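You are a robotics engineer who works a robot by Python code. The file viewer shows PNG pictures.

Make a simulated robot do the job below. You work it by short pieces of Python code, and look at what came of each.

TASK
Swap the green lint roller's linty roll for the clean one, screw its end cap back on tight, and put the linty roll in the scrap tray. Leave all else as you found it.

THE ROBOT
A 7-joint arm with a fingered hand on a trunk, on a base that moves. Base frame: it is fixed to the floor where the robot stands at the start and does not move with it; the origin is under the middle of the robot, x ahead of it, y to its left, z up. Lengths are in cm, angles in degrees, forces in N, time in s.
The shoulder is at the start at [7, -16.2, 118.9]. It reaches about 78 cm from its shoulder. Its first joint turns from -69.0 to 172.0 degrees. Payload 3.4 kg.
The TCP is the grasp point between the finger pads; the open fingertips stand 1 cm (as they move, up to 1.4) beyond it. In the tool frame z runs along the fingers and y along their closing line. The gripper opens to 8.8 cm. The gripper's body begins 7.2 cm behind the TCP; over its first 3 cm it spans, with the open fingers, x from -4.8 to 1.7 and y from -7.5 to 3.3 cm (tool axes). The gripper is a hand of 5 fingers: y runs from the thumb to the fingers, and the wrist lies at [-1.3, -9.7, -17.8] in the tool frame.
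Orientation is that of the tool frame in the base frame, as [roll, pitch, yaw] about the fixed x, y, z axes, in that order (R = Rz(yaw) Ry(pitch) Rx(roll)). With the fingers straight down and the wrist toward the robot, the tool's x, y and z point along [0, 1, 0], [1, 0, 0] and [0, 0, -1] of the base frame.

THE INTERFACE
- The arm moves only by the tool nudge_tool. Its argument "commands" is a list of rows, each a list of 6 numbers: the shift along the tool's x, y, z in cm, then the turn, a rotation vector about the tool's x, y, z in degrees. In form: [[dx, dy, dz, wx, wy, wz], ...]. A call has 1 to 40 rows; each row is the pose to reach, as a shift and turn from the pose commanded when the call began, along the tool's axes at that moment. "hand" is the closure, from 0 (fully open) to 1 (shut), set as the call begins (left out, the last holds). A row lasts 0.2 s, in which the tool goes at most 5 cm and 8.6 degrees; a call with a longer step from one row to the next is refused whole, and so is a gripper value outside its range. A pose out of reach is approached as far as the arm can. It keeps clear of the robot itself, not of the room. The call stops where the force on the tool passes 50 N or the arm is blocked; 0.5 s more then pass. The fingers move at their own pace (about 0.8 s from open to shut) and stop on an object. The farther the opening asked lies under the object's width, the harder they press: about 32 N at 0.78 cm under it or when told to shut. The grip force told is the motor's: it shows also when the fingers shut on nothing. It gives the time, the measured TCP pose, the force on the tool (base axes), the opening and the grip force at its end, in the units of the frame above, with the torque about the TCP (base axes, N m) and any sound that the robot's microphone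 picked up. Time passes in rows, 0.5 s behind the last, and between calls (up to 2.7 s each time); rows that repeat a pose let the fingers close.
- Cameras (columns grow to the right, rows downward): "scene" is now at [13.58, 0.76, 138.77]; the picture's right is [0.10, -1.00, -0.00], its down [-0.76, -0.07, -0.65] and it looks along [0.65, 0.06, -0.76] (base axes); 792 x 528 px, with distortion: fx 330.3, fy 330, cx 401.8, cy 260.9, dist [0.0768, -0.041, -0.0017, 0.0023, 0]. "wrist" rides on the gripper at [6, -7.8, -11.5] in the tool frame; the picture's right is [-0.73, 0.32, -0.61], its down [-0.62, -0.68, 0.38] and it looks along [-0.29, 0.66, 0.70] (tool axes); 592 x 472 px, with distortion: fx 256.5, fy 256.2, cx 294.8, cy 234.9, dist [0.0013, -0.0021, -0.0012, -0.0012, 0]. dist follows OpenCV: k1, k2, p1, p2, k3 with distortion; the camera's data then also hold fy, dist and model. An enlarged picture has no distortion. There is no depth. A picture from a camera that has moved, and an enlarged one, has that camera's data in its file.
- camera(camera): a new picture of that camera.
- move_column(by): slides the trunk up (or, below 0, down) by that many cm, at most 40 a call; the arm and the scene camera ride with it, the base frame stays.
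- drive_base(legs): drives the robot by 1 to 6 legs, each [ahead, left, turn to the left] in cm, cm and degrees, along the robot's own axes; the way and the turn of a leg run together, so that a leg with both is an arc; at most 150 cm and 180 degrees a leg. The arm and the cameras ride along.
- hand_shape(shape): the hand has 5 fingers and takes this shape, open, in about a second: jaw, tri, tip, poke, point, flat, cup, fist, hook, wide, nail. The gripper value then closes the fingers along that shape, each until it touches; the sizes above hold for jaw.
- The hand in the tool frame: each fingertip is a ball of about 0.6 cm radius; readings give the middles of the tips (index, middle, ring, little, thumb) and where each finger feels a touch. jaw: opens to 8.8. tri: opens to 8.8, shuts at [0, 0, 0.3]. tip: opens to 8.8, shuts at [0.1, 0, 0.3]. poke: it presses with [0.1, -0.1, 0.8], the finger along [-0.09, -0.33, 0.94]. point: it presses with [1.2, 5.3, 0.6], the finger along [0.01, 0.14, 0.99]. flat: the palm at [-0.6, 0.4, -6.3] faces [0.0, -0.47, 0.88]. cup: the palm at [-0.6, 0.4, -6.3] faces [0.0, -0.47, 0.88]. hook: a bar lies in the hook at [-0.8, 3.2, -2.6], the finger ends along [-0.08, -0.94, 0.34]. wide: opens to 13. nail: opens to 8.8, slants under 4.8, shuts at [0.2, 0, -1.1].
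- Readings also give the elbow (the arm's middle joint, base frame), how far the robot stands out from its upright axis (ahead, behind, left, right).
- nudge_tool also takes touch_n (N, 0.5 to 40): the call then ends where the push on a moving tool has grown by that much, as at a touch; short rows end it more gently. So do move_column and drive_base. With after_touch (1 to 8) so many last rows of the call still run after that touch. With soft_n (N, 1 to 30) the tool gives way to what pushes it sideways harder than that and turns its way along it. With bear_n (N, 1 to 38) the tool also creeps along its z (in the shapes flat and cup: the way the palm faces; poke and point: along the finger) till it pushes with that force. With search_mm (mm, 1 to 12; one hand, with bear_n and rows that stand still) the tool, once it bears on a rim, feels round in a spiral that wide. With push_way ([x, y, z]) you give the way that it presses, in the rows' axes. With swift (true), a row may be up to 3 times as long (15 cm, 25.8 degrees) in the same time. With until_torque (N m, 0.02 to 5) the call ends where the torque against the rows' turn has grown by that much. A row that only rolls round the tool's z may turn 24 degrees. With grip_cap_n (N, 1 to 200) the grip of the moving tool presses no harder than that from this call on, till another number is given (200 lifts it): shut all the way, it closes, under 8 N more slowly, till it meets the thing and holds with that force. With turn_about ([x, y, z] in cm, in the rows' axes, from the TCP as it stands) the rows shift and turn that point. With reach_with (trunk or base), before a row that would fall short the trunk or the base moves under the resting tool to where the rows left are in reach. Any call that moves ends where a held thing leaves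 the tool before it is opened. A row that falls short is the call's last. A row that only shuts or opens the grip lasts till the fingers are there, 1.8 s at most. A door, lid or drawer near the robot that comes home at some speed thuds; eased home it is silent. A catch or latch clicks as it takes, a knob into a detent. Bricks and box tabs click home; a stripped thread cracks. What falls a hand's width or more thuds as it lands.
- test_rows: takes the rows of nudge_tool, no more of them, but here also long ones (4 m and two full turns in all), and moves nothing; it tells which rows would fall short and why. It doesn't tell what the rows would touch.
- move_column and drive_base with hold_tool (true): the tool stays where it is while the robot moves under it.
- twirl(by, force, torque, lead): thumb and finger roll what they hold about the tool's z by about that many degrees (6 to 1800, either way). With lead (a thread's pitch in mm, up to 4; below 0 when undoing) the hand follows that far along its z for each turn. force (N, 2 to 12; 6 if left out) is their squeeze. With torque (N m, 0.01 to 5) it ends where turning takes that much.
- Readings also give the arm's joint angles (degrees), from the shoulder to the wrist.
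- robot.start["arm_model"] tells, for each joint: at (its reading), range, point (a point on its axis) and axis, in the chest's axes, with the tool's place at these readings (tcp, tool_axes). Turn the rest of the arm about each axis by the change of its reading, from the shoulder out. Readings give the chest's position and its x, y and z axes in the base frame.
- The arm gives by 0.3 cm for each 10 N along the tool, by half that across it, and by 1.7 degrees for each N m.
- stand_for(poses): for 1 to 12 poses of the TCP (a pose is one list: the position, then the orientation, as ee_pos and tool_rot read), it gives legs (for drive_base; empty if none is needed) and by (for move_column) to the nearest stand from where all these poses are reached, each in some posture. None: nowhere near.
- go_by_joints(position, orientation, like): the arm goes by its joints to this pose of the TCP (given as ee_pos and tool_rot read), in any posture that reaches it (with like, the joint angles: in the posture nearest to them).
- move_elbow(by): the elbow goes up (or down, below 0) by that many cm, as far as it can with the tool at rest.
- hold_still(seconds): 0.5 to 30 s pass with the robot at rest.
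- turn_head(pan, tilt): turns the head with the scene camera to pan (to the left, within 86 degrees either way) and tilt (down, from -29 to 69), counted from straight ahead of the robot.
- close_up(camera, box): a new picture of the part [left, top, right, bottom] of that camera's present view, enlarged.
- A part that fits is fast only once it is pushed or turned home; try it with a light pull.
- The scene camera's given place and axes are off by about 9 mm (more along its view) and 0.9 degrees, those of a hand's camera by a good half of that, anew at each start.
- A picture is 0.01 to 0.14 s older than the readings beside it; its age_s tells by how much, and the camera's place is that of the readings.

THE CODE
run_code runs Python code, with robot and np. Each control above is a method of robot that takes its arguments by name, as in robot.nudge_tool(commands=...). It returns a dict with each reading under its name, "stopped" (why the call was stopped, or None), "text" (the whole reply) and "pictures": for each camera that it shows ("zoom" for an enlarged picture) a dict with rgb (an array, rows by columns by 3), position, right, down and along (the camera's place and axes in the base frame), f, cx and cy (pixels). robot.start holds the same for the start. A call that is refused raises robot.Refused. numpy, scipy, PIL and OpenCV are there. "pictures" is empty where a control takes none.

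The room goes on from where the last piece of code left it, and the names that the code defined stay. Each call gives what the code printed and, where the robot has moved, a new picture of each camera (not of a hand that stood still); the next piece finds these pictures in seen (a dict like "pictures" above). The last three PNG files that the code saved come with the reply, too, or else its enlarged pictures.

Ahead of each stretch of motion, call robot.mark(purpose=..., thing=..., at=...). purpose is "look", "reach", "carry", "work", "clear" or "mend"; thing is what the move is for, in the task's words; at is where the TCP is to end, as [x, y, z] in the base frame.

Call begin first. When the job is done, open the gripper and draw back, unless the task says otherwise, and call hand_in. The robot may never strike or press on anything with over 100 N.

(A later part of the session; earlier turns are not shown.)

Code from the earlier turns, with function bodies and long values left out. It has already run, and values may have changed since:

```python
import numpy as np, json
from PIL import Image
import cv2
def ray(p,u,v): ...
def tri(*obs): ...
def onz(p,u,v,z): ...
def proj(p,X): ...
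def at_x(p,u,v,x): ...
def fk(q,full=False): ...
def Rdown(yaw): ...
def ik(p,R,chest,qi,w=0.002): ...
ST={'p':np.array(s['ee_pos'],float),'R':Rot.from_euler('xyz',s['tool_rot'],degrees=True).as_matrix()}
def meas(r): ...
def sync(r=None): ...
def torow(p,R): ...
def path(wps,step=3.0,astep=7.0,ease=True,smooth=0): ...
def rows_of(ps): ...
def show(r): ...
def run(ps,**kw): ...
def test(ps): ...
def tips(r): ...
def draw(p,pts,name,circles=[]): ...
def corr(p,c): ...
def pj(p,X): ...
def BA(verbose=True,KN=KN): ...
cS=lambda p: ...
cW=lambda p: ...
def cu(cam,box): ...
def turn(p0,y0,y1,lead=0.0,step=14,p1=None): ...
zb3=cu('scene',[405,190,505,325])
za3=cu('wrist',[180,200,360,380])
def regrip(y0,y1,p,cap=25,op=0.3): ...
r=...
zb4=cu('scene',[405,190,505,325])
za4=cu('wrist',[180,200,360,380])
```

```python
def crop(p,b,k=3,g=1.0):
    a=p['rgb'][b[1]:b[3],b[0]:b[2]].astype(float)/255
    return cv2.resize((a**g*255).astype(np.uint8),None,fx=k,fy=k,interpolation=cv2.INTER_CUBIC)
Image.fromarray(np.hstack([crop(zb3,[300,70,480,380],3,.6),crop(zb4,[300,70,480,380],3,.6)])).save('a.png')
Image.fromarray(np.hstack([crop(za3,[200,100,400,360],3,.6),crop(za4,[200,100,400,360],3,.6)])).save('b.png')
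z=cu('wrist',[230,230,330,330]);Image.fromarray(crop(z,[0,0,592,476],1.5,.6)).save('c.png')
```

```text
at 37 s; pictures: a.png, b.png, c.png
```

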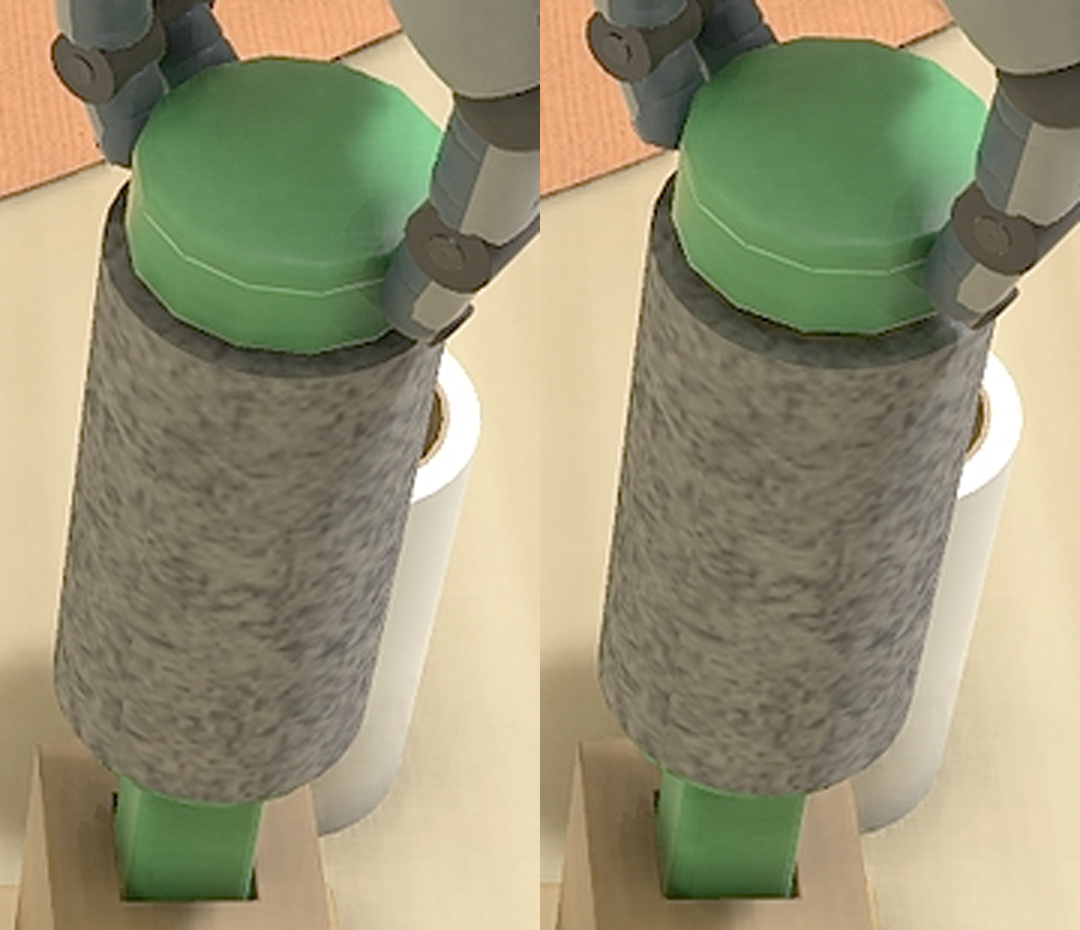

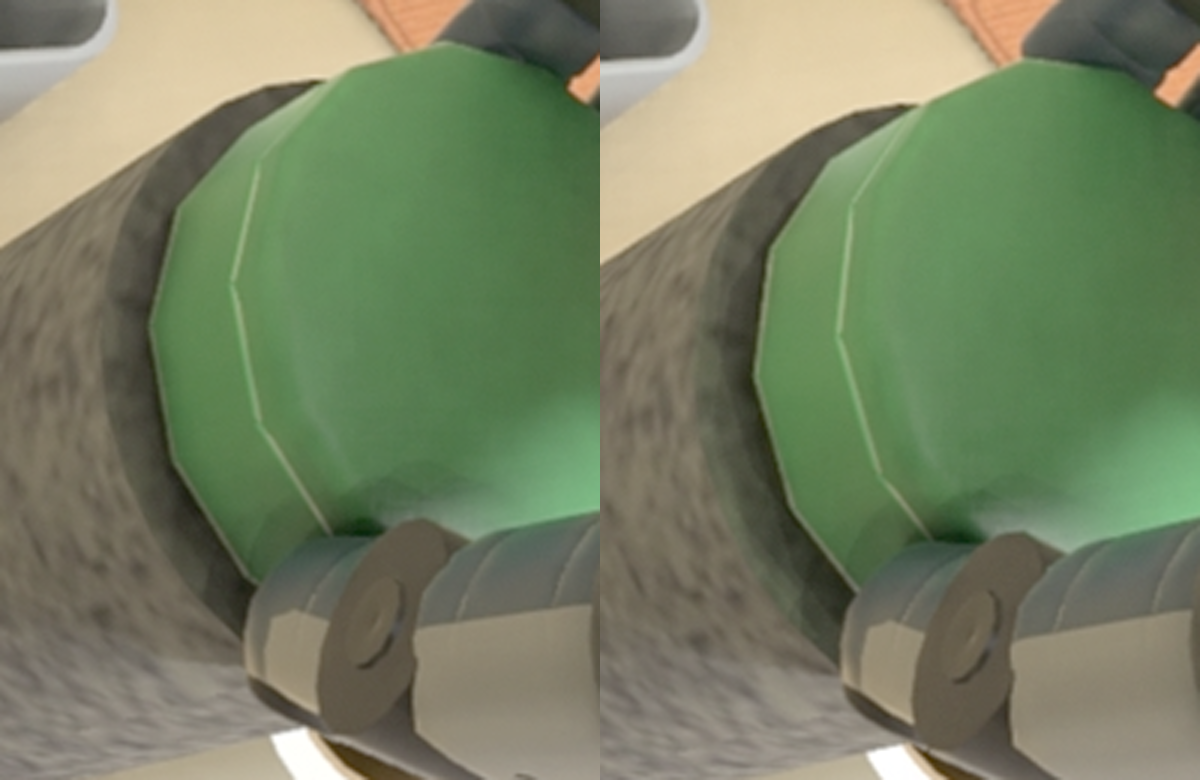

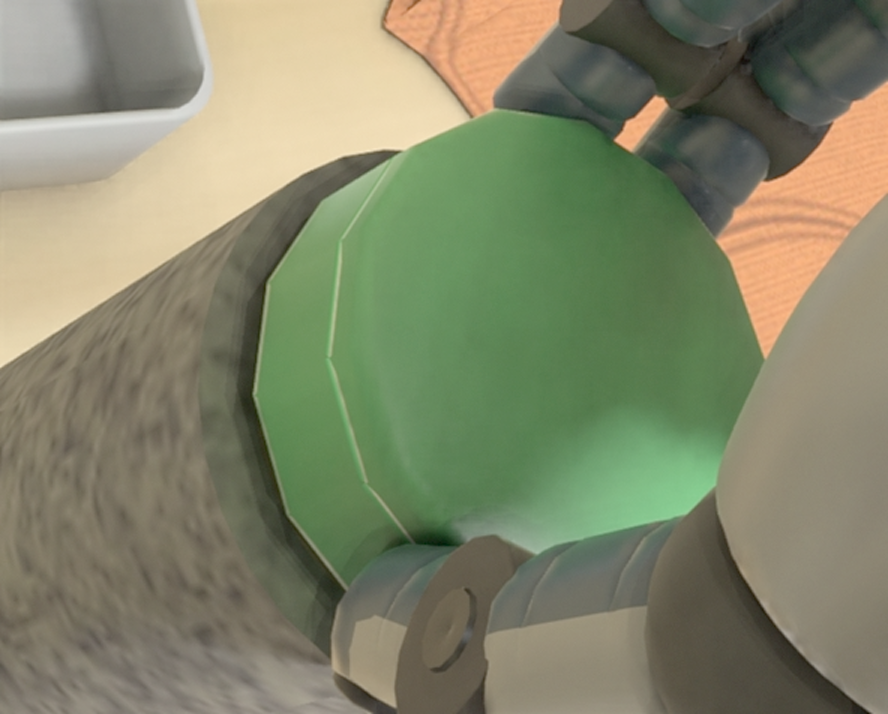

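```python
r=regrip(135,20,[54.74,-5.72,101.6],cap=18)
if not r['stopped']:
    ps=turn(ST['p'],20,135,lead=0.3,p1=[54.74,-5.74,ST['p'][2]])
    pe=ps[-1][0]+[0,0,0.2]
    ps+=[(pe,Rdown(135))]*2
    r=run(ps,until_torque=1.0)
print(r['text'])
zb5=cu('scene',[405,190,505,325]);za5=cu('wrist',[180,200,360,380])
Image.fromarray(np.hstack([crop(zb4,[300,70,480,380],3,.6),crop(zb5,[300,70,480,380],3,.6)])).save('a.png')
Image.fromarray(np.hstack([crop(za4,[200,100,400,360],3,.6),crop(za5,[200,100,400,360],3,.6)])).save('b.png')
```

```text
{'stopped': None, 't': 40.4, 'ee_pos': [54.63, -5.56, 101.71], 'tool_rot': [-179.5, 0.0, 20.1], 'force': [-0.5, -0.4, 0.1], 'moment': [-0.02, 0.0, -0.03], 'opening': 6.22, 'finger_force': 0.1, 'fingertips': [[0.7, 3.66, 0.32], [-0.7, 3.64, 0.41], [-2.03, -0.66, -4.78], [-3.01, -0.66, -5.22], [0.04, -3.75, 0.27]], 'joint angles': [119.3, 0.0, -136.6, 80.4, -75.7, 81.0, -45.0], 'elbow': [35.11, -14.21, 131.98], 'chest position': [0.12, -0.1, 118.78]}
{"joints allow a turn about the tool's z of": [10.0, -100.0]}
{'stopped': None, 't': 42.7, 'ee_pos': [54.65, -5.6, 101.69], 'tool_rot': [-179.5, 0.1, 20.2], 'force': [-0.3, 0.3, 1.4], 'moment': [0.11, 0.03, 0.01], 'opening': 3.48, 'finger_force': 18.1, 'fingertips': [[0.69, 2.36, 0.29], [-0.83, 2.44, 0.46], [-2.05, -0.65, -5.24], [-3.08, -0.67, -5.8], [-0.02, -2.64, 0.26]], 'joint angles': [119.2, 0.2, -136.6, 80.5, -75.8, 80.8, -45.2], 'elbow': [35.02, -14.28, 131.97], 'chest position': [0.11, -0.07, 118.79]}
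{'mean force': [-0.18, 0.1, -0.06], 'touch': [[0.55, 2.11, 0.35], [-0.67, 2.09, 0.25], None, None, [-0.04, -2.32, 0.25]], "joints allow a turn about the tool's z of": [10.0, -100.0]}
{'stopped': None, 't': 45.8, 'ee_pos': [54.8, -5.51, 101.93], 'tool_rot': [-179.6, -0.5, 134.7], 'force': [-1.0, 0.0, -2.3], 'moment': [-0.05, 0.02, -0.02], 'opening': 3.46, 'finger_force': 17.7, 'fingertips': [[0.69, 2.36, 0.29], [-0.83, 2.44, 0.46], [-2.1, -0.4, -5.54], [-3.08, -0.44, -6.03], [-0.02, -2.64, 0.26]], 'joint angles': [112.6, 35.0, -121.6, 97.9, -83.6, 34.5, -163.3], 'elbow': [32.14, -31.89, 128.0], 'chest position': [0.16, -0.23, 118.77]}
{'touch': [[0.73, 2.03, 0.45], [-0.73, 2.08, 0.37], None, None, [-0.02, -2.32, 0.33]], "joints allow a turn about the tool's z of": [120.0, 0.0]}
t: 45.8
ee_pos: [54.8, -5.51, 101.93]
tool_rot: [-179.6, -0.5, 134.7]
force: [-1.0, 0.0, -2.3]
moment: [-0.05, 0.02, -0.02]
opening: 3.46
finger_force: 17.7
shape: tri
fingertips: [[0.69, 2.36, 0.29], [-0.83, 2.44, 0.46], [-2.1, -0.4, -5.54], [-3.08, -0.44, -6.03], [-0.02, -2.64, 0.26]]
touch: [[0.73, 2.03, 0.45], [-0.73, 2.08, 0.37], -, -, [-0.02, -2.32, 0.33]]
joint angles: [112.6, 35.0, -121.6, 97.9, -83.6, 34.5, -163.3]
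elbow: [32.14, -31.89, 128.0]
joints allow a turn about the tool's z of: [120.0, 0.0]
trunk travel left (down, up): [-67.5, 26.5]
robot x, y, heading: [-0.07, -0.19, 0.0]
stands out: [59.8, 26.1, 26.1, 39.6]
chest position: [0.16, -0.23, 118.77]
chest axes: [[1.0, 0.0, -0.0012], [0.0, 1.0, 0.0015], [0.0012, -0.0015, 1.0]]
head pan, tilt: [5.5, 49.6]
at 46 s; pictures: scene, wrist, a.png, b.png
```

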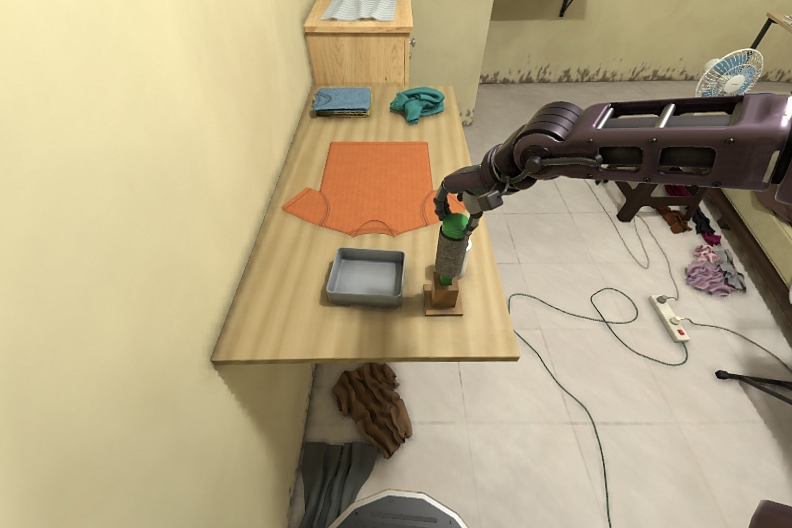

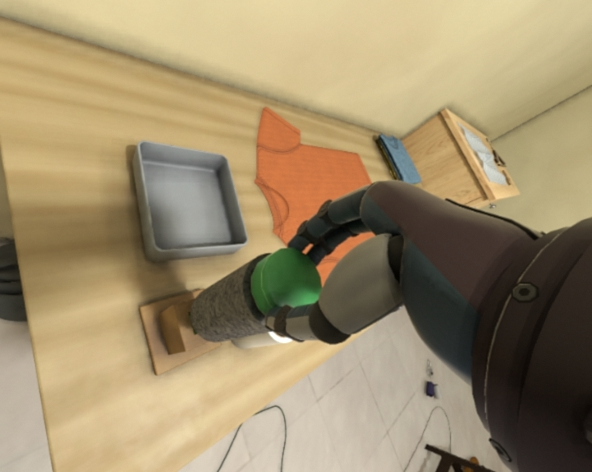

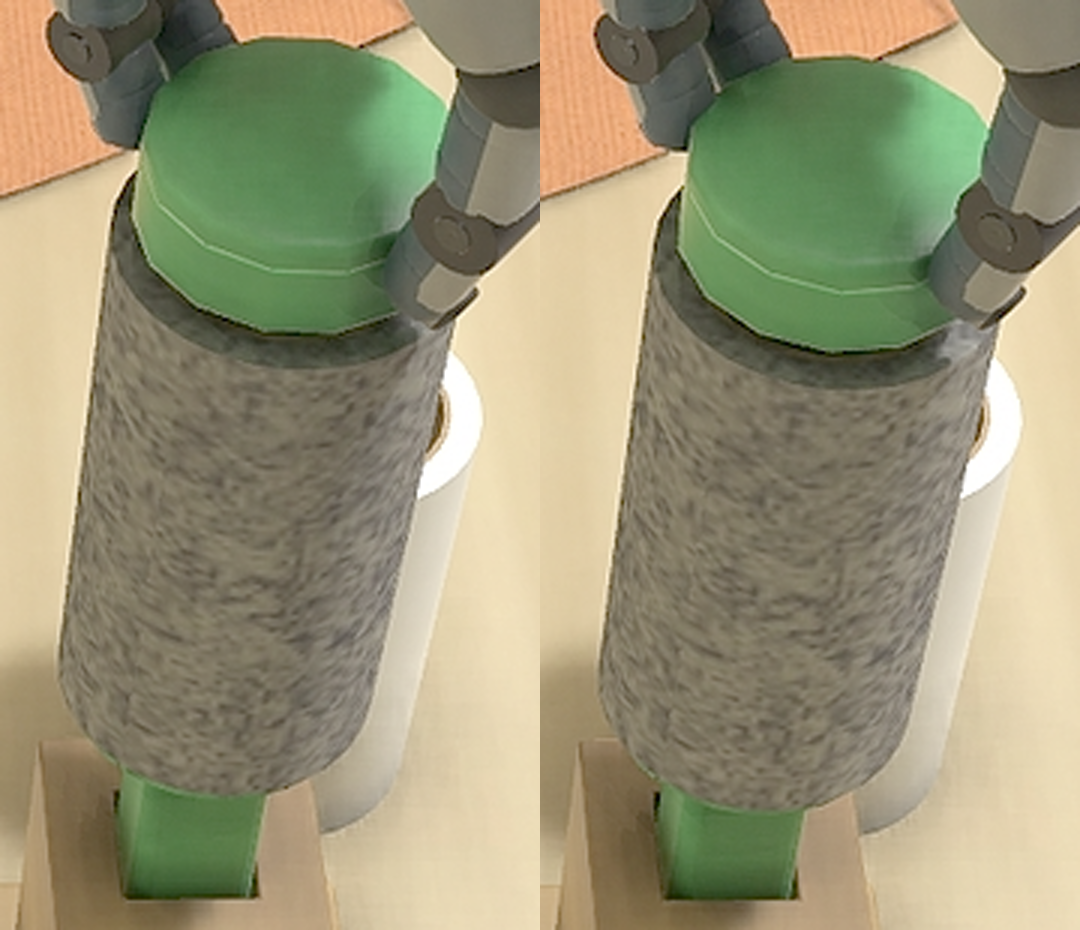

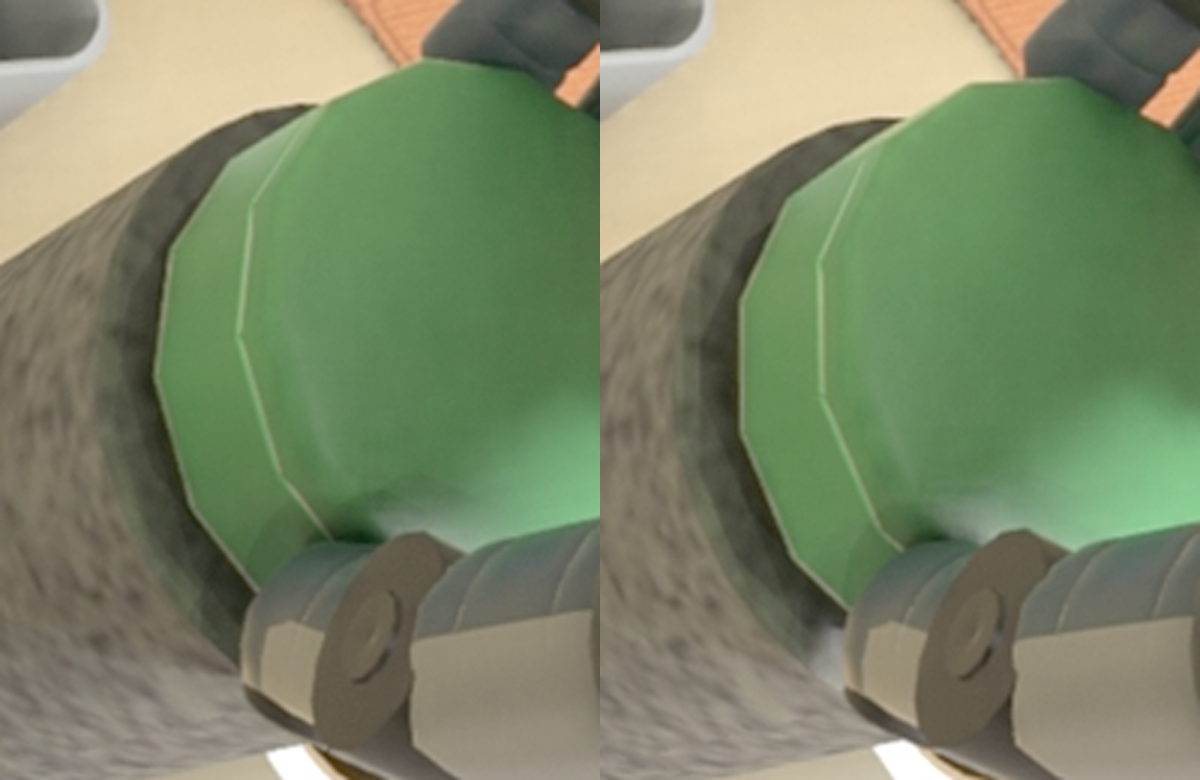

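```python
p=ST['p'].copy()
ps=[(p+[0,0,d],ST['R']) for d in (0.2,0.4,0.6,0.8,0.8,0.8)]
r=run(ps,touch_n=4)
print(r['text'])
zb6=cu('scene',[405,190,505,325]);za6=cu('wrist',[180,200,360,380])
Image.fromarray(np.hstack([crop(zb5,[300,50,480,380],3,.6),crop(zb6,[300,50,480,380],3,.6)])).save('a.png')
Image.fromarray(np.hstack([crop(za5,[200,100,400,360],3,.6),crop(za6,[200,100,400,360],3,.6)])).save('b.png')
```

```text
{'stopped': None, 't': 47.2, 'ee_pos': [54.75, -5.62, 102.74], 'tool_rot': [-179.8, -0.3, 134.8], 'force': [0.2, -1.0, -2.4], 'moment': [0.0, 0.03, -0.04], 'opening': 3.44, 'finger_force': 17.7, 'fingertips': [[0.69, 2.36, 0.29], [-0.83, 2.44, 0.46], [-2.1, -0.4, -5.54], [-3.08, -0.44, -6.03], [-0.02, -2.64, 0.26]], 'joint angles': [113.2, 35.3, -120.9, 98.0, -82.7, 35.4, -163.8], 'elbow': [31.87, -31.96, 128.09], 'chest position': [0.17, -0.23, 118.77]}
{'mean force': [-0.5, -0.42, -2.77], 'touch': [[0.6, 2.03, 0.43], [-0.7, 2.14, 0.44], None, None, [-0.06, -2.32, 0.33]], "joints allow a turn about the tool's z of": [120.0, 0.0]}
t: 47.2
ee_pos: [54.75, -5.62, 102.74]
tool_rot: [-179.8, -0.3, 134.8]
force: [0.2, -1.0, -2.4]
mean force: [-0.5, -0.42, -2.77]
moment: [0.0, 0.03, -0.04]
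opening: 3.44
finger_force: 17.7
shape: tri
fingertips: [[0.69, 2.36, 0.29], [-0.83, 2.44, 0.46], [-2.1, -0.4, -5.54], [-3.08, -0.44, -6.03], [-0.02, -2.64, 0.26]]
touch: [[0.6, 2.03, 0.43], [-0.7, 2.14, 0.44], -, -, [-0.06, -2.32, 0.33]]
joint angles: [113.2, 35.3, -120.9, 98.0, -82.7, 35.4, -163.8]
elbow: [31.87, -31.96, 128.09]
joints allow a turn about the tool's z of: [120.0, 0.0]
trunk travel left (down, up): [-67.5, 26.5]
robot x, y, heading: [-0.07, -0.19, 0.0]
stands out: [59.8, 26.1, 26.1, 39.7]
chest position: [0.17, -0.23, 118.77]
chest axes: [[1.0, 0.0, -0.0013], [0.0, 1.0, 0.0015], [0.0013, -0.0015, 1.0]]
head pan, tilt: [5.5, 49.6]
at 47 s; pictures: scene, wrist, a.png, b.png
```

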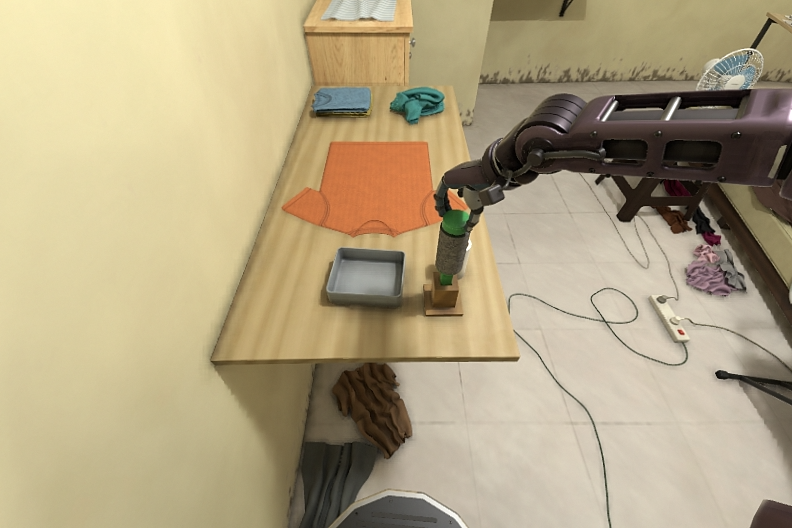

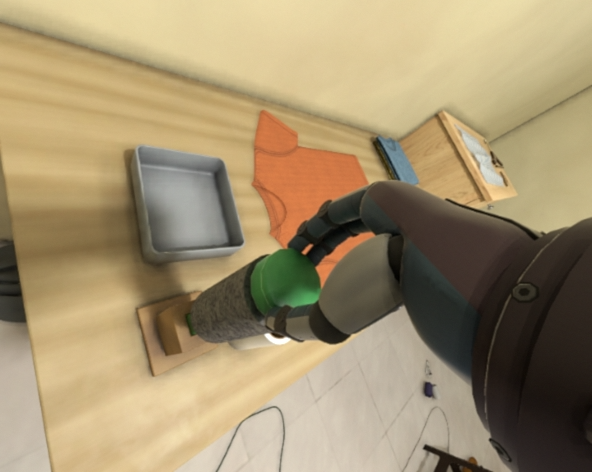

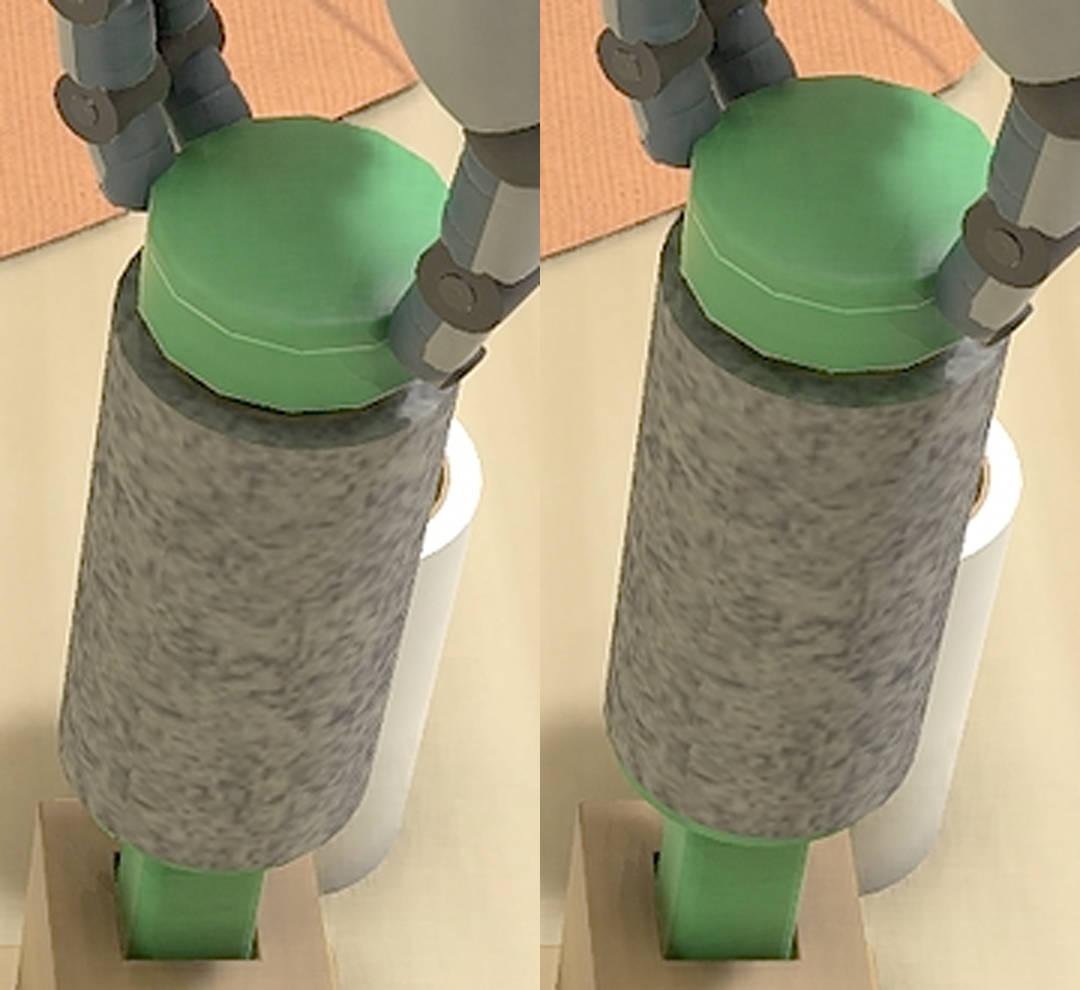

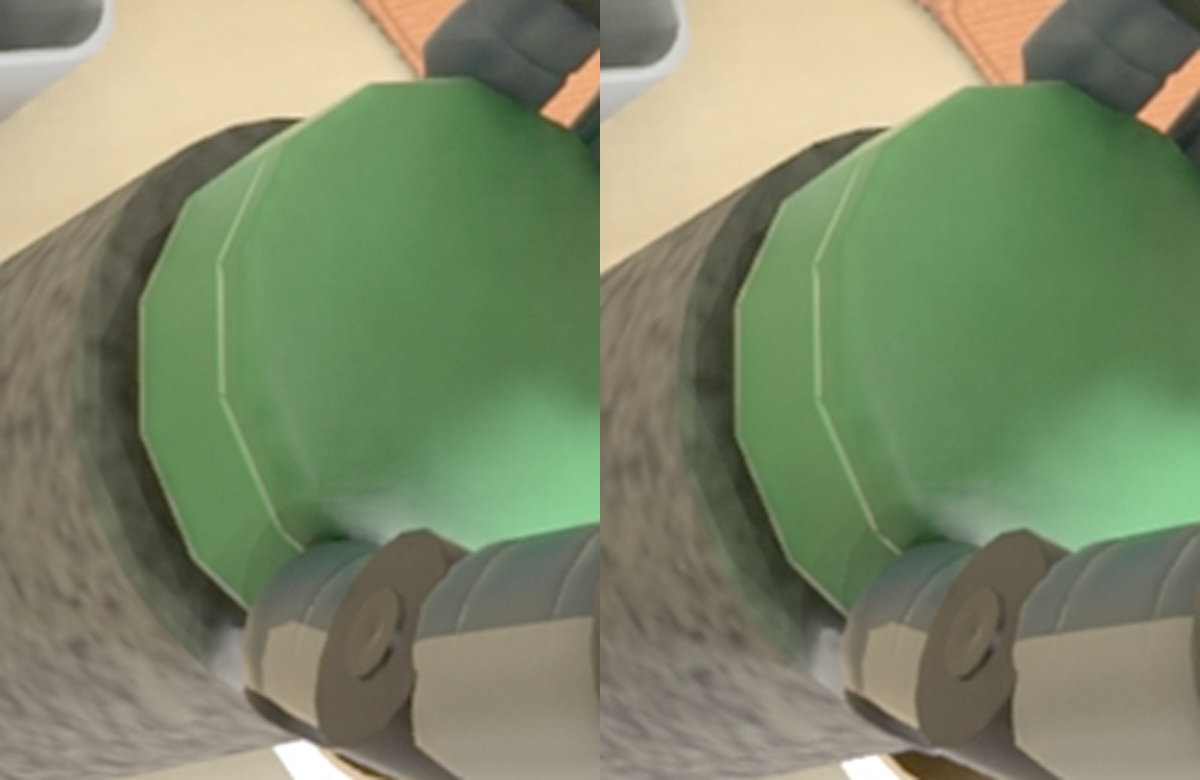

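```python
p=ST['p'].copy();print(p)
r=run([(p-[0,0,d],ST['R']) for d in (0.35,0.75,1.1)])
r=regrip(135,20,[54.72,-5.72,101.35],cap=18)
zm=cu('wrist',[180,200,360,380])
if not r['stopped']:
    ps=turn(ST['p'],20,135,lead=0.3,p1=[54.72,-5.72,ST['p'][2]])
    pe=ps[-1][0]+[0,0,0.25]
    ps+=[(pe,Rdown(135))]*2
    r=run(ps,until_torque=1.0)
print(r['text'])
zb7=cu('scene',[405,190,505,325]);za7=cu('wrist',[180,200,360,380])
Image.fromarray(np.hstack([crop(zb5,[300,50,480,380],3,.6),crop(zb7,[300,50,480,380],3,.6)])).save('a.png')
Image.fromarray(np.hstack([crop(za5,[200,100,400,360],2.5,.6),crop(zm,[200,100,400,360],2.5,.6),crop(za7,[200,100,400,360],2.5,.6)])).save('b.png')
```

```text
[ 54.74        -5.74       102.69583333]
{'stopped': None, 't': 48.3, 'ee_pos': [54.66, -5.7, 101.88], 'tool_rot': [-179.9, -0.3, 134.8], 'force': [-0.6, 0.4, 3.0], 'moment': [-0.04, 0.01, 0.0], 'opening': 3.44, 'finger_force': 18.2, 'fingertips': [[0.69, 2.36, 0.29], [-0.83, 2.44, 0.46], [-2.1, -0.4, -5.54], [-3.08, -0.44, -6.03], [-0.02, -2.64, 0.26]], 'joint angles': [113.5, 34.7, -122.8, 98.0, -82.9, 33.5, -163.3], 'elbow': [32.16, -31.77, 128.06], 'chest position': [0.15, -0.11, 118.76]}
{'touch': [[0.55, 2.04, 0.43], [-0.73, 2.11, 0.38], None, None, [-0.01, -2.3, 0.29]], "joints allow a turn about the tool's z of": [120.0, 0.0]}
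{'stopped': None, 't': 51.6, 'ee_pos': [54.69, -5.52, 101.35], 'tool_rot': [-179.9, 0.2, 20.4], 'force': [-0.8, -1.5, -0.9], 'moment': [0.03, -0.02, 0.01], 'opening': 6.16, 'finger_force': 0.0, 'fingertips': [[0.73, 3.71, 0.3], [-0.73, 3.57, 0.38], [-2.01, -0.58, -4.63], [-3.02, -0.67, -5.28], [0.05, -3.83, 0.35]], 'joint angles': [118.9, 0.1, -136.5, 80.9, -76.4, 80.9, -44.4], 'elbow': [34.92, -14.26, 132.06], 'chest position': [0.15, -0.11, 118.72]}
{"joints allow a turn about the tool's z of": [10.0, -100.0]}
{'stopped': None, 't': 54.0, 'ee_pos': [54.71, -5.55, 101.38], 'tool_rot': [-180.0, 0.2, 20.4], 'force': [0.1, -0.9, -0.4], 'moment': [-0.04, -0.03, -0.03], 'opening': 3.57, 'finger_force': 12.0, 'fingertips': [[0.84, 2.34, 0.31], [-0.83, 2.43, 0.32], [-2.01, -0.61, -5.24], [-2.95, -0.65, -5.81], [0.03, -2.6, 0.13]], 'joint angles': [119.0, 0.0, -136.5, 81.0, -76.4, 81.0, -44.4], 'elbow': [34.92, -14.26, 132.06], 'chest position': [0.19, -0.12, 118.72]}
{'mean force': [0.02, -0.17, 0.05], 'touch': [[0.56, 2.27, 0.35], [-0.71, 2.01, 0.22], None, None, [0.01, -2.35, -0.01]], "joints allow a turn about the tool's z of": [10.0, -100.0]}
{'stopped': None, 't': 56.9, 'ee_pos': [54.72, -5.62, 101.63], 'tool_rot': [179.9, -0.4, 135.2], 'force': [0.0, 0.4, -2.9], 'moment': [0.03, -0.06, -0.04], 'opening': 3.54, 'finger_force': 18.6, 'fingertips': [[0.73, 2.39, 0.31], [-0.79, 2.29, 0.35], [-2.1, -0.4, -5.52], [-3.08, -0.47, -6.04], [0.03, -2.6, 0.13]], 'joint angles': [112.5, 35.3, -121.8, 98.3, -83.7, 33.8, -163.5], 'elbow': [32.16, -32.07, 127.49], 'chest position': [0.19, -0.32, 118.81]}
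{'touch': [[0.51, 2.12, 0.3], [-0.66, 2.02, 0.33], None, None, [0.02, -2.29, 0.06]], "joints allow a turn about the tool's z of": [120.0, 0.0]}
t: 56.9
ee_pos: [54.72, -5.62, 101.63]
tool_rot: [179.9, -0.4, 135.2]
force: [0.0, 0.4, -2.9]
moment: [0.03, -0.06, -0.04]
opening: 3.54
finger_force: 18.6
shape: tri
fingertips: [[0.73, 2.39, 0.31], [-0.79, 2.29, 0.35], [-2.1, -0.4, -5.52], [-3.08, -0.47, -6.04], [0.03, -2.6, 0.13]]
touch: [[0.51, 2.12, 0.3], [-0.66, 2.02, 0.33], -, -, [0.02, -2.29, 0.06]]
joint angles: [112.5, 35.3, -121.8, 98.3, -83.7, 33.8, -163.5]
elbow: [32.16, -32.07, 127.49]
joints allow a turn about the tool's z of: [120.0, 0.0]
trunk travel left (down, up): [-67.5, 26.5]
robot x, y, heading: [-0.07, -0.19, 0.0]
stands out: [59.8, 26.1, 26.1, 39.8]
chest position: [0.19, -0.32, 118.81]
chest axes: [[1.0, 0.0, -0.0015], [0.0, 1.0, 0.0016], [0.0015, -0.0016, 1.0]]
head pan, tilt: [5.5, 49.6]
at 57 s; pictures: scene, wrist, a.png, b.png
```

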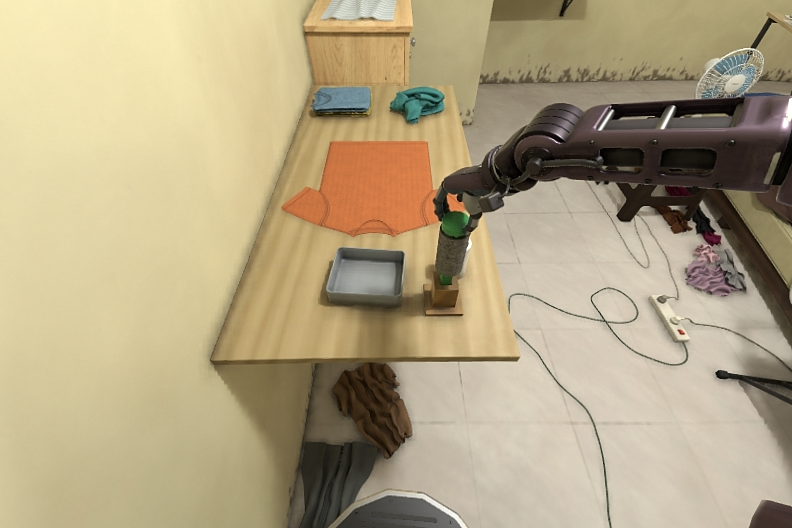

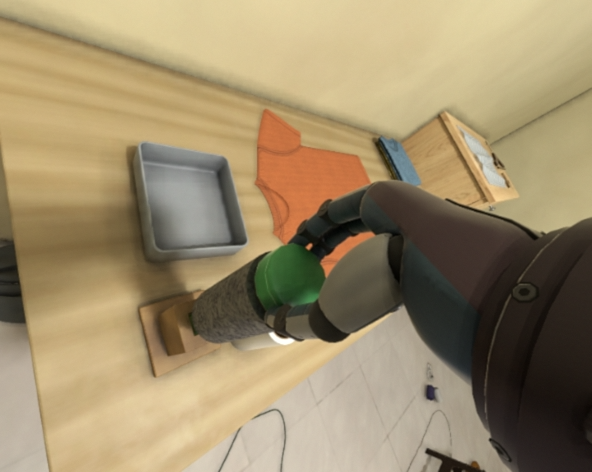

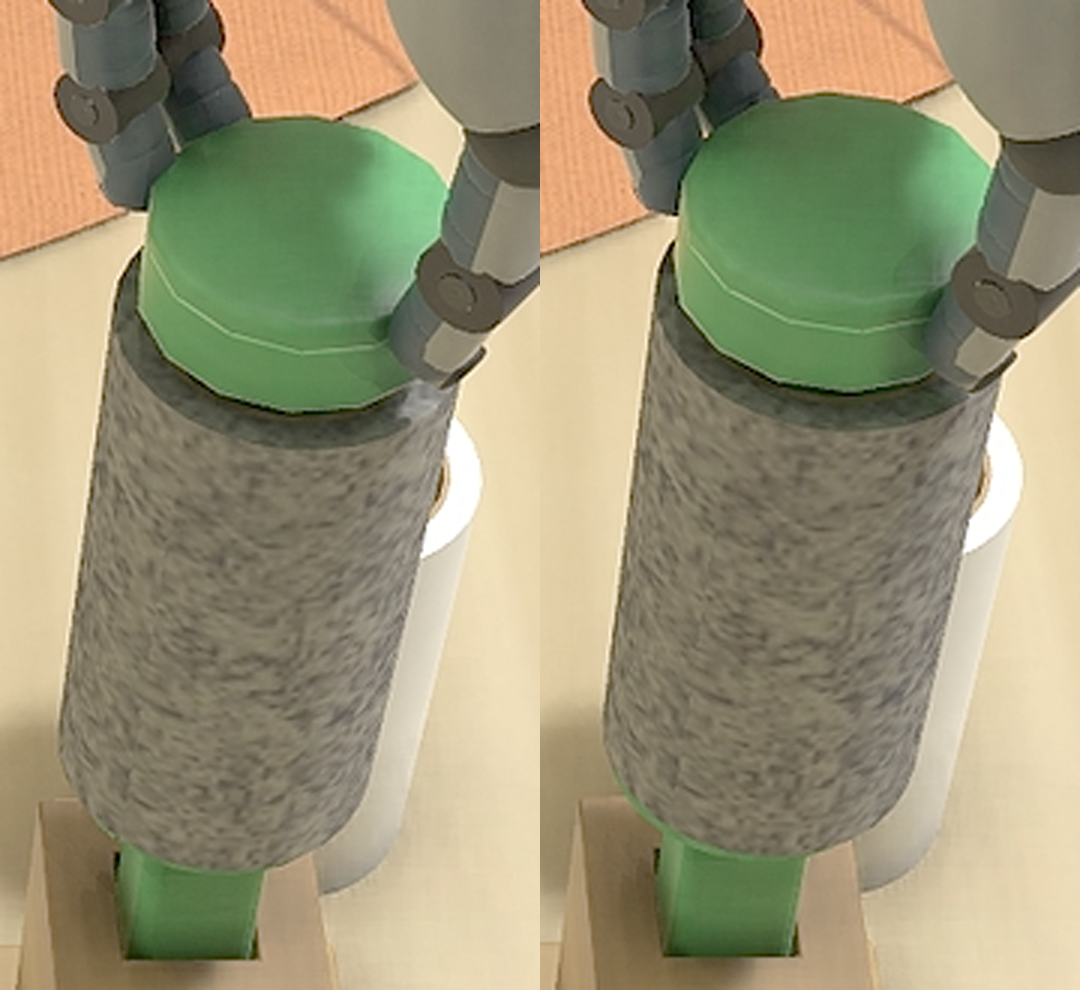

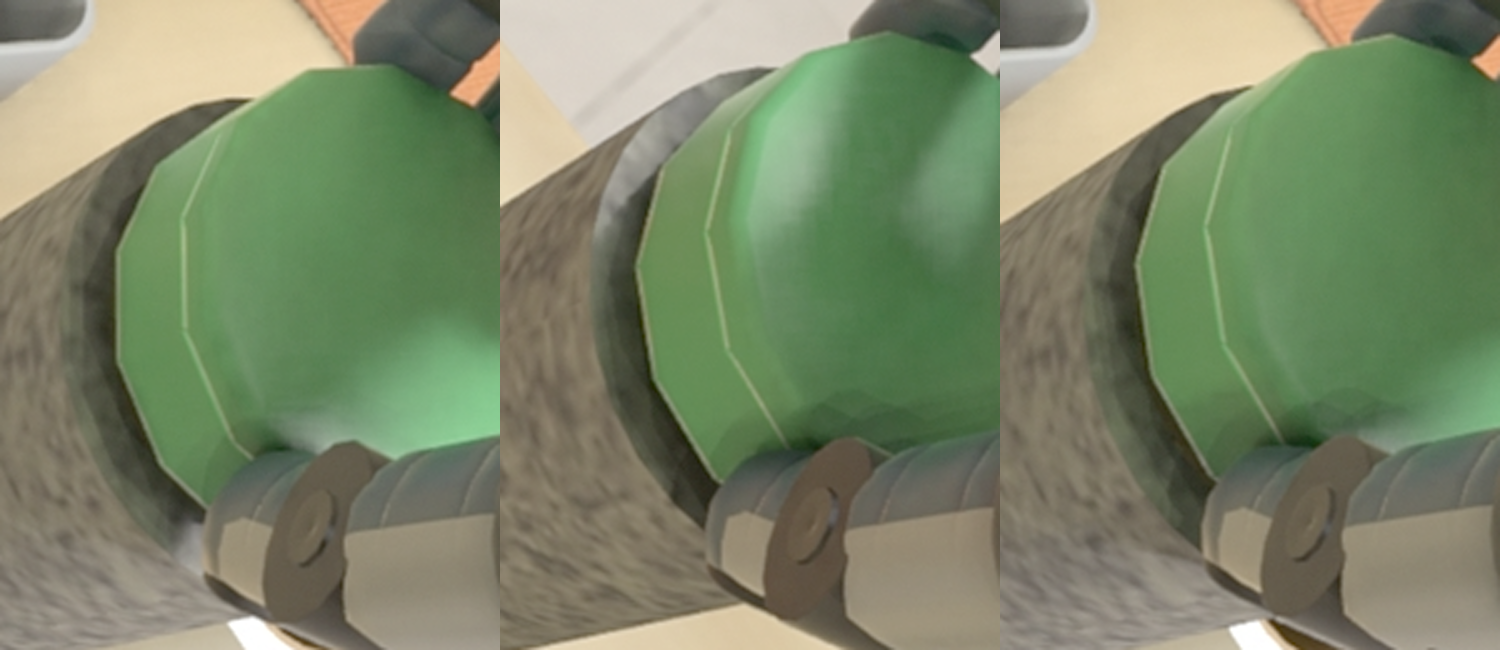

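```python
TOT=698
for k in range(2):
    r=regrip(135,20,[54.72,-5.72,101.4+0.05*k],cap=18)
    if r['stopped']: break
    ps=turn(ST['p'],20,135,lead=0.2,p1=[54.72,-5.72,ST['p'][2]])
    pe=ps[-1][0]+[0,0,0.25]
    ps+=[(pe,Rdown(135))]*3
    r=run(ps,until_torque=1.0);TOT+=115
    fz=r.get('mean force',r['force'])[2]
    print('total',TOT,'fz',fz,[l for l in r['text'].split('\n') if 'sound' in l or 'hear' in l])
    if r['stopped'] or fz>-1.3: break
zb8=cu('scene',[405,190,505,325]);za8=cu('wrist',[180,200,360,380])
Image.fromarray(np.hstack([crop(zb7,[300,50,480,380],3,.6),crop(zb8,[300,50,480,380],3,.6)])).save('a.png')
Image.fromarray(np.hstack([crop(za7,[200,100,400,360],2.5,.6),crop(za8,[200,100,400,360],2.5,.6)])).save('b.png')
```

```text
{'stopped': None, 't': 60.1, 'ee_pos': [54.68, -5.64, 101.67], 'tool_rot': [-179.7, 0.1, 20.1], 'force': [-0.7, 0.0, 0.5], 'moment': [0.01, -0.02, 0.01], 'opening': 6.25, 'finger_force': 0.0, 'fingertips': [[0.64, 3.67, 0.39], [-0.71, 3.73, 0.43], [-2.14, -0.54, -4.7], [-3.04, -0.69, -5.16], [-0.03, -3.79, 0.31]], 'joint angles': [119.0, 0.2, -136.5, 80.8, -76.2, 81.0, -44.5], 'elbow': [35.17, -14.39, 131.93], 'chest position': [0.09, -0.2, 118.81]}
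{"joints allow a turn about the tool's z of": [10.0, -100.0]}
{'stopped': None, 't': 61.6, 'ee_pos': [54.72, -5.54, 101.38], 'tool_rot': [-179.7, 0.1, 20.1], 'force': [-0.6, -0.2, 0.3], 'moment': [-0.01, -0.03, -0.01], 'opening': 3.89, 'finger_force': 13.0, 'fingertips': [[0.83, 2.36, 0.33], [-0.76, 2.45, 0.31], [-2.06, -0.47, -4.76], [-3.04, -0.69, -5.16], [-0.03, -2.72, 0.19]], 'joint angles': [118.9, 0.2, -136.5, 80.8, -76.3, 81.0, -44.5], 'elbow': [35.15, -14.44, 131.83], 'chest position': [0.09, -0.21, 118.81]}
{'mean force': [-0.21, -0.08, -0.07], 'touch': [[0.7, 1.98, 0.29], [-0.5, 2.08, 0.35], None, None, [0.16, -2.4, 0.08]], "joints allow a turn about the tool's z of": [10.0, -100.0]}
{'stopped': None, 't': 64.5, 'ee_pos': [54.59, -5.63, 101.67], 'tool_rot': [-180.0, -0.3, 134.8], 'force': [1.0, -0.3, -2.1], 'moment': [0.03, -0.04, 0.0], 'opening': 3.41, 'finger_force': 18.0, 'fingertips': [[0.75, 2.33, 0.34], [-0.86, 2.24, 0.38], [-2.05, -0.43, -5.51], [-3.09, -0.59, -5.95], [-0.01, -2.58, 0.12]], 'joint angles': [110.9, 36.0, -119.5, 98.6, -86.2, 35.4, -162.2], 'elbow': [32.15, -32.36, 127.09], 'chest position': [0.22, -0.12, 118.99]}
{'mean force': [0.28, -0.04, -2.65], 'touch': [[0.7, 2.11, 0.19], [-0.62, 2.15, 0.3], None, None, [0.1, -2.3, 0.06]], "joints allow a turn about the tool's z of": [120.0, 0.0]}
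total 813 fz -2.65 []
{'stopped': None, 't': 67.2, 'ee_pos': [54.69, -5.59, 101.55], 'tool_rot': [-179.9, 0.0, 20.1], 'force': [-1.0, -0.2, 0.0], 'moment': [0.01, 0.05, 0.04], 'opening': 6.08, 'finger_force': 0.1, 'fingertips': [[0.66, 3.68, 0.34], [-0.75, 3.73, 0.3], [-2.1, -0.66, -4.59], [-3.06, -0.55, -5.37], [-0.05, -3.67, 0.23]], 'joint angles': [119.0, 0.0, -136.7, 80.8, -76.2, 80.8, -44.4], 'elbow': [34.75, -14.58, 132.07], 'chest position': [0.11, -0.08, 118.89]}
{"joints allow a turn about the tool's z of": [10.0, -100.0]}
{'stopped': None, 't': 68.5, 'ee_pos': [54.71, -5.56, 101.44], 'tool_rot': [-179.8, 0.1, 20.1], 'force': [-0.1, -0.9, -0.2], 'moment': [-0.04, -0.01, 0.0], 'opening': 3.8, 'finger_force': 12.3, 'fingertips': [[0.77, 2.47, 0.3], [-0.79, 2.39, 0.43], [-2.1, -0.66, -4.59], [-3.06, -0.55, -5.37], [0.02, -2.62, 0.28]], 'joint angles': [118.9, 0.0, -136.7, 80.7, -76.2, 80.8, -44.5], 'elbow': [34.75, -14.58, 132.07], 'chest position': [0.1, -0.07, 118.89]}
{'mean force': [0.02, 0.05, -0.01], 'touch': [[0.51, 2.25, 0.26], [-0.7, 2.0, 0.41], None, None, [-0.02, -2.36, -0.04]], "joints allow a turn about the tool's z of": [10.0, -100.0]}
{'stopped': None, 't': 71.4, 'ee_pos': [54.64, -5.56, 101.62], 'tool_rot': [179.9, -0.4, 134.9], 'force': [-1.0, 0.2, -2.8], 'moment': [0.02, 0.0, -0.03], 'opening': 3.5, 'finger_force': 18.4, 'fingertips': [[0.77, 2.47, 0.3], [-0.84, 2.45, 0.32], [-2.05, -0.32, -5.47], [-3.11, -0.41, -5.85], [0.04, -2.44, 0.23]], 'joint angles': [111.2, 36.1, -119.6, 98.6, -85.6, 35.4, -162.6], 'elbow': [31.91, -32.53, 127.13], 'chest position': [0.1, -0.16, 118.7]}
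{'mean force': [-0.39, 0.19, -2.6], 'touch': [[0.44, 2.23, 0.24], [-0.72, 1.99, 0.36], None, None, [0.02, -2.09, -0.01]], "joints allow a turn about the tool's z of": [120.0, 0.0]}
total 928 fz -2.6 []
at 71 s; pictures: scene, wrist, a.png, b.png
```

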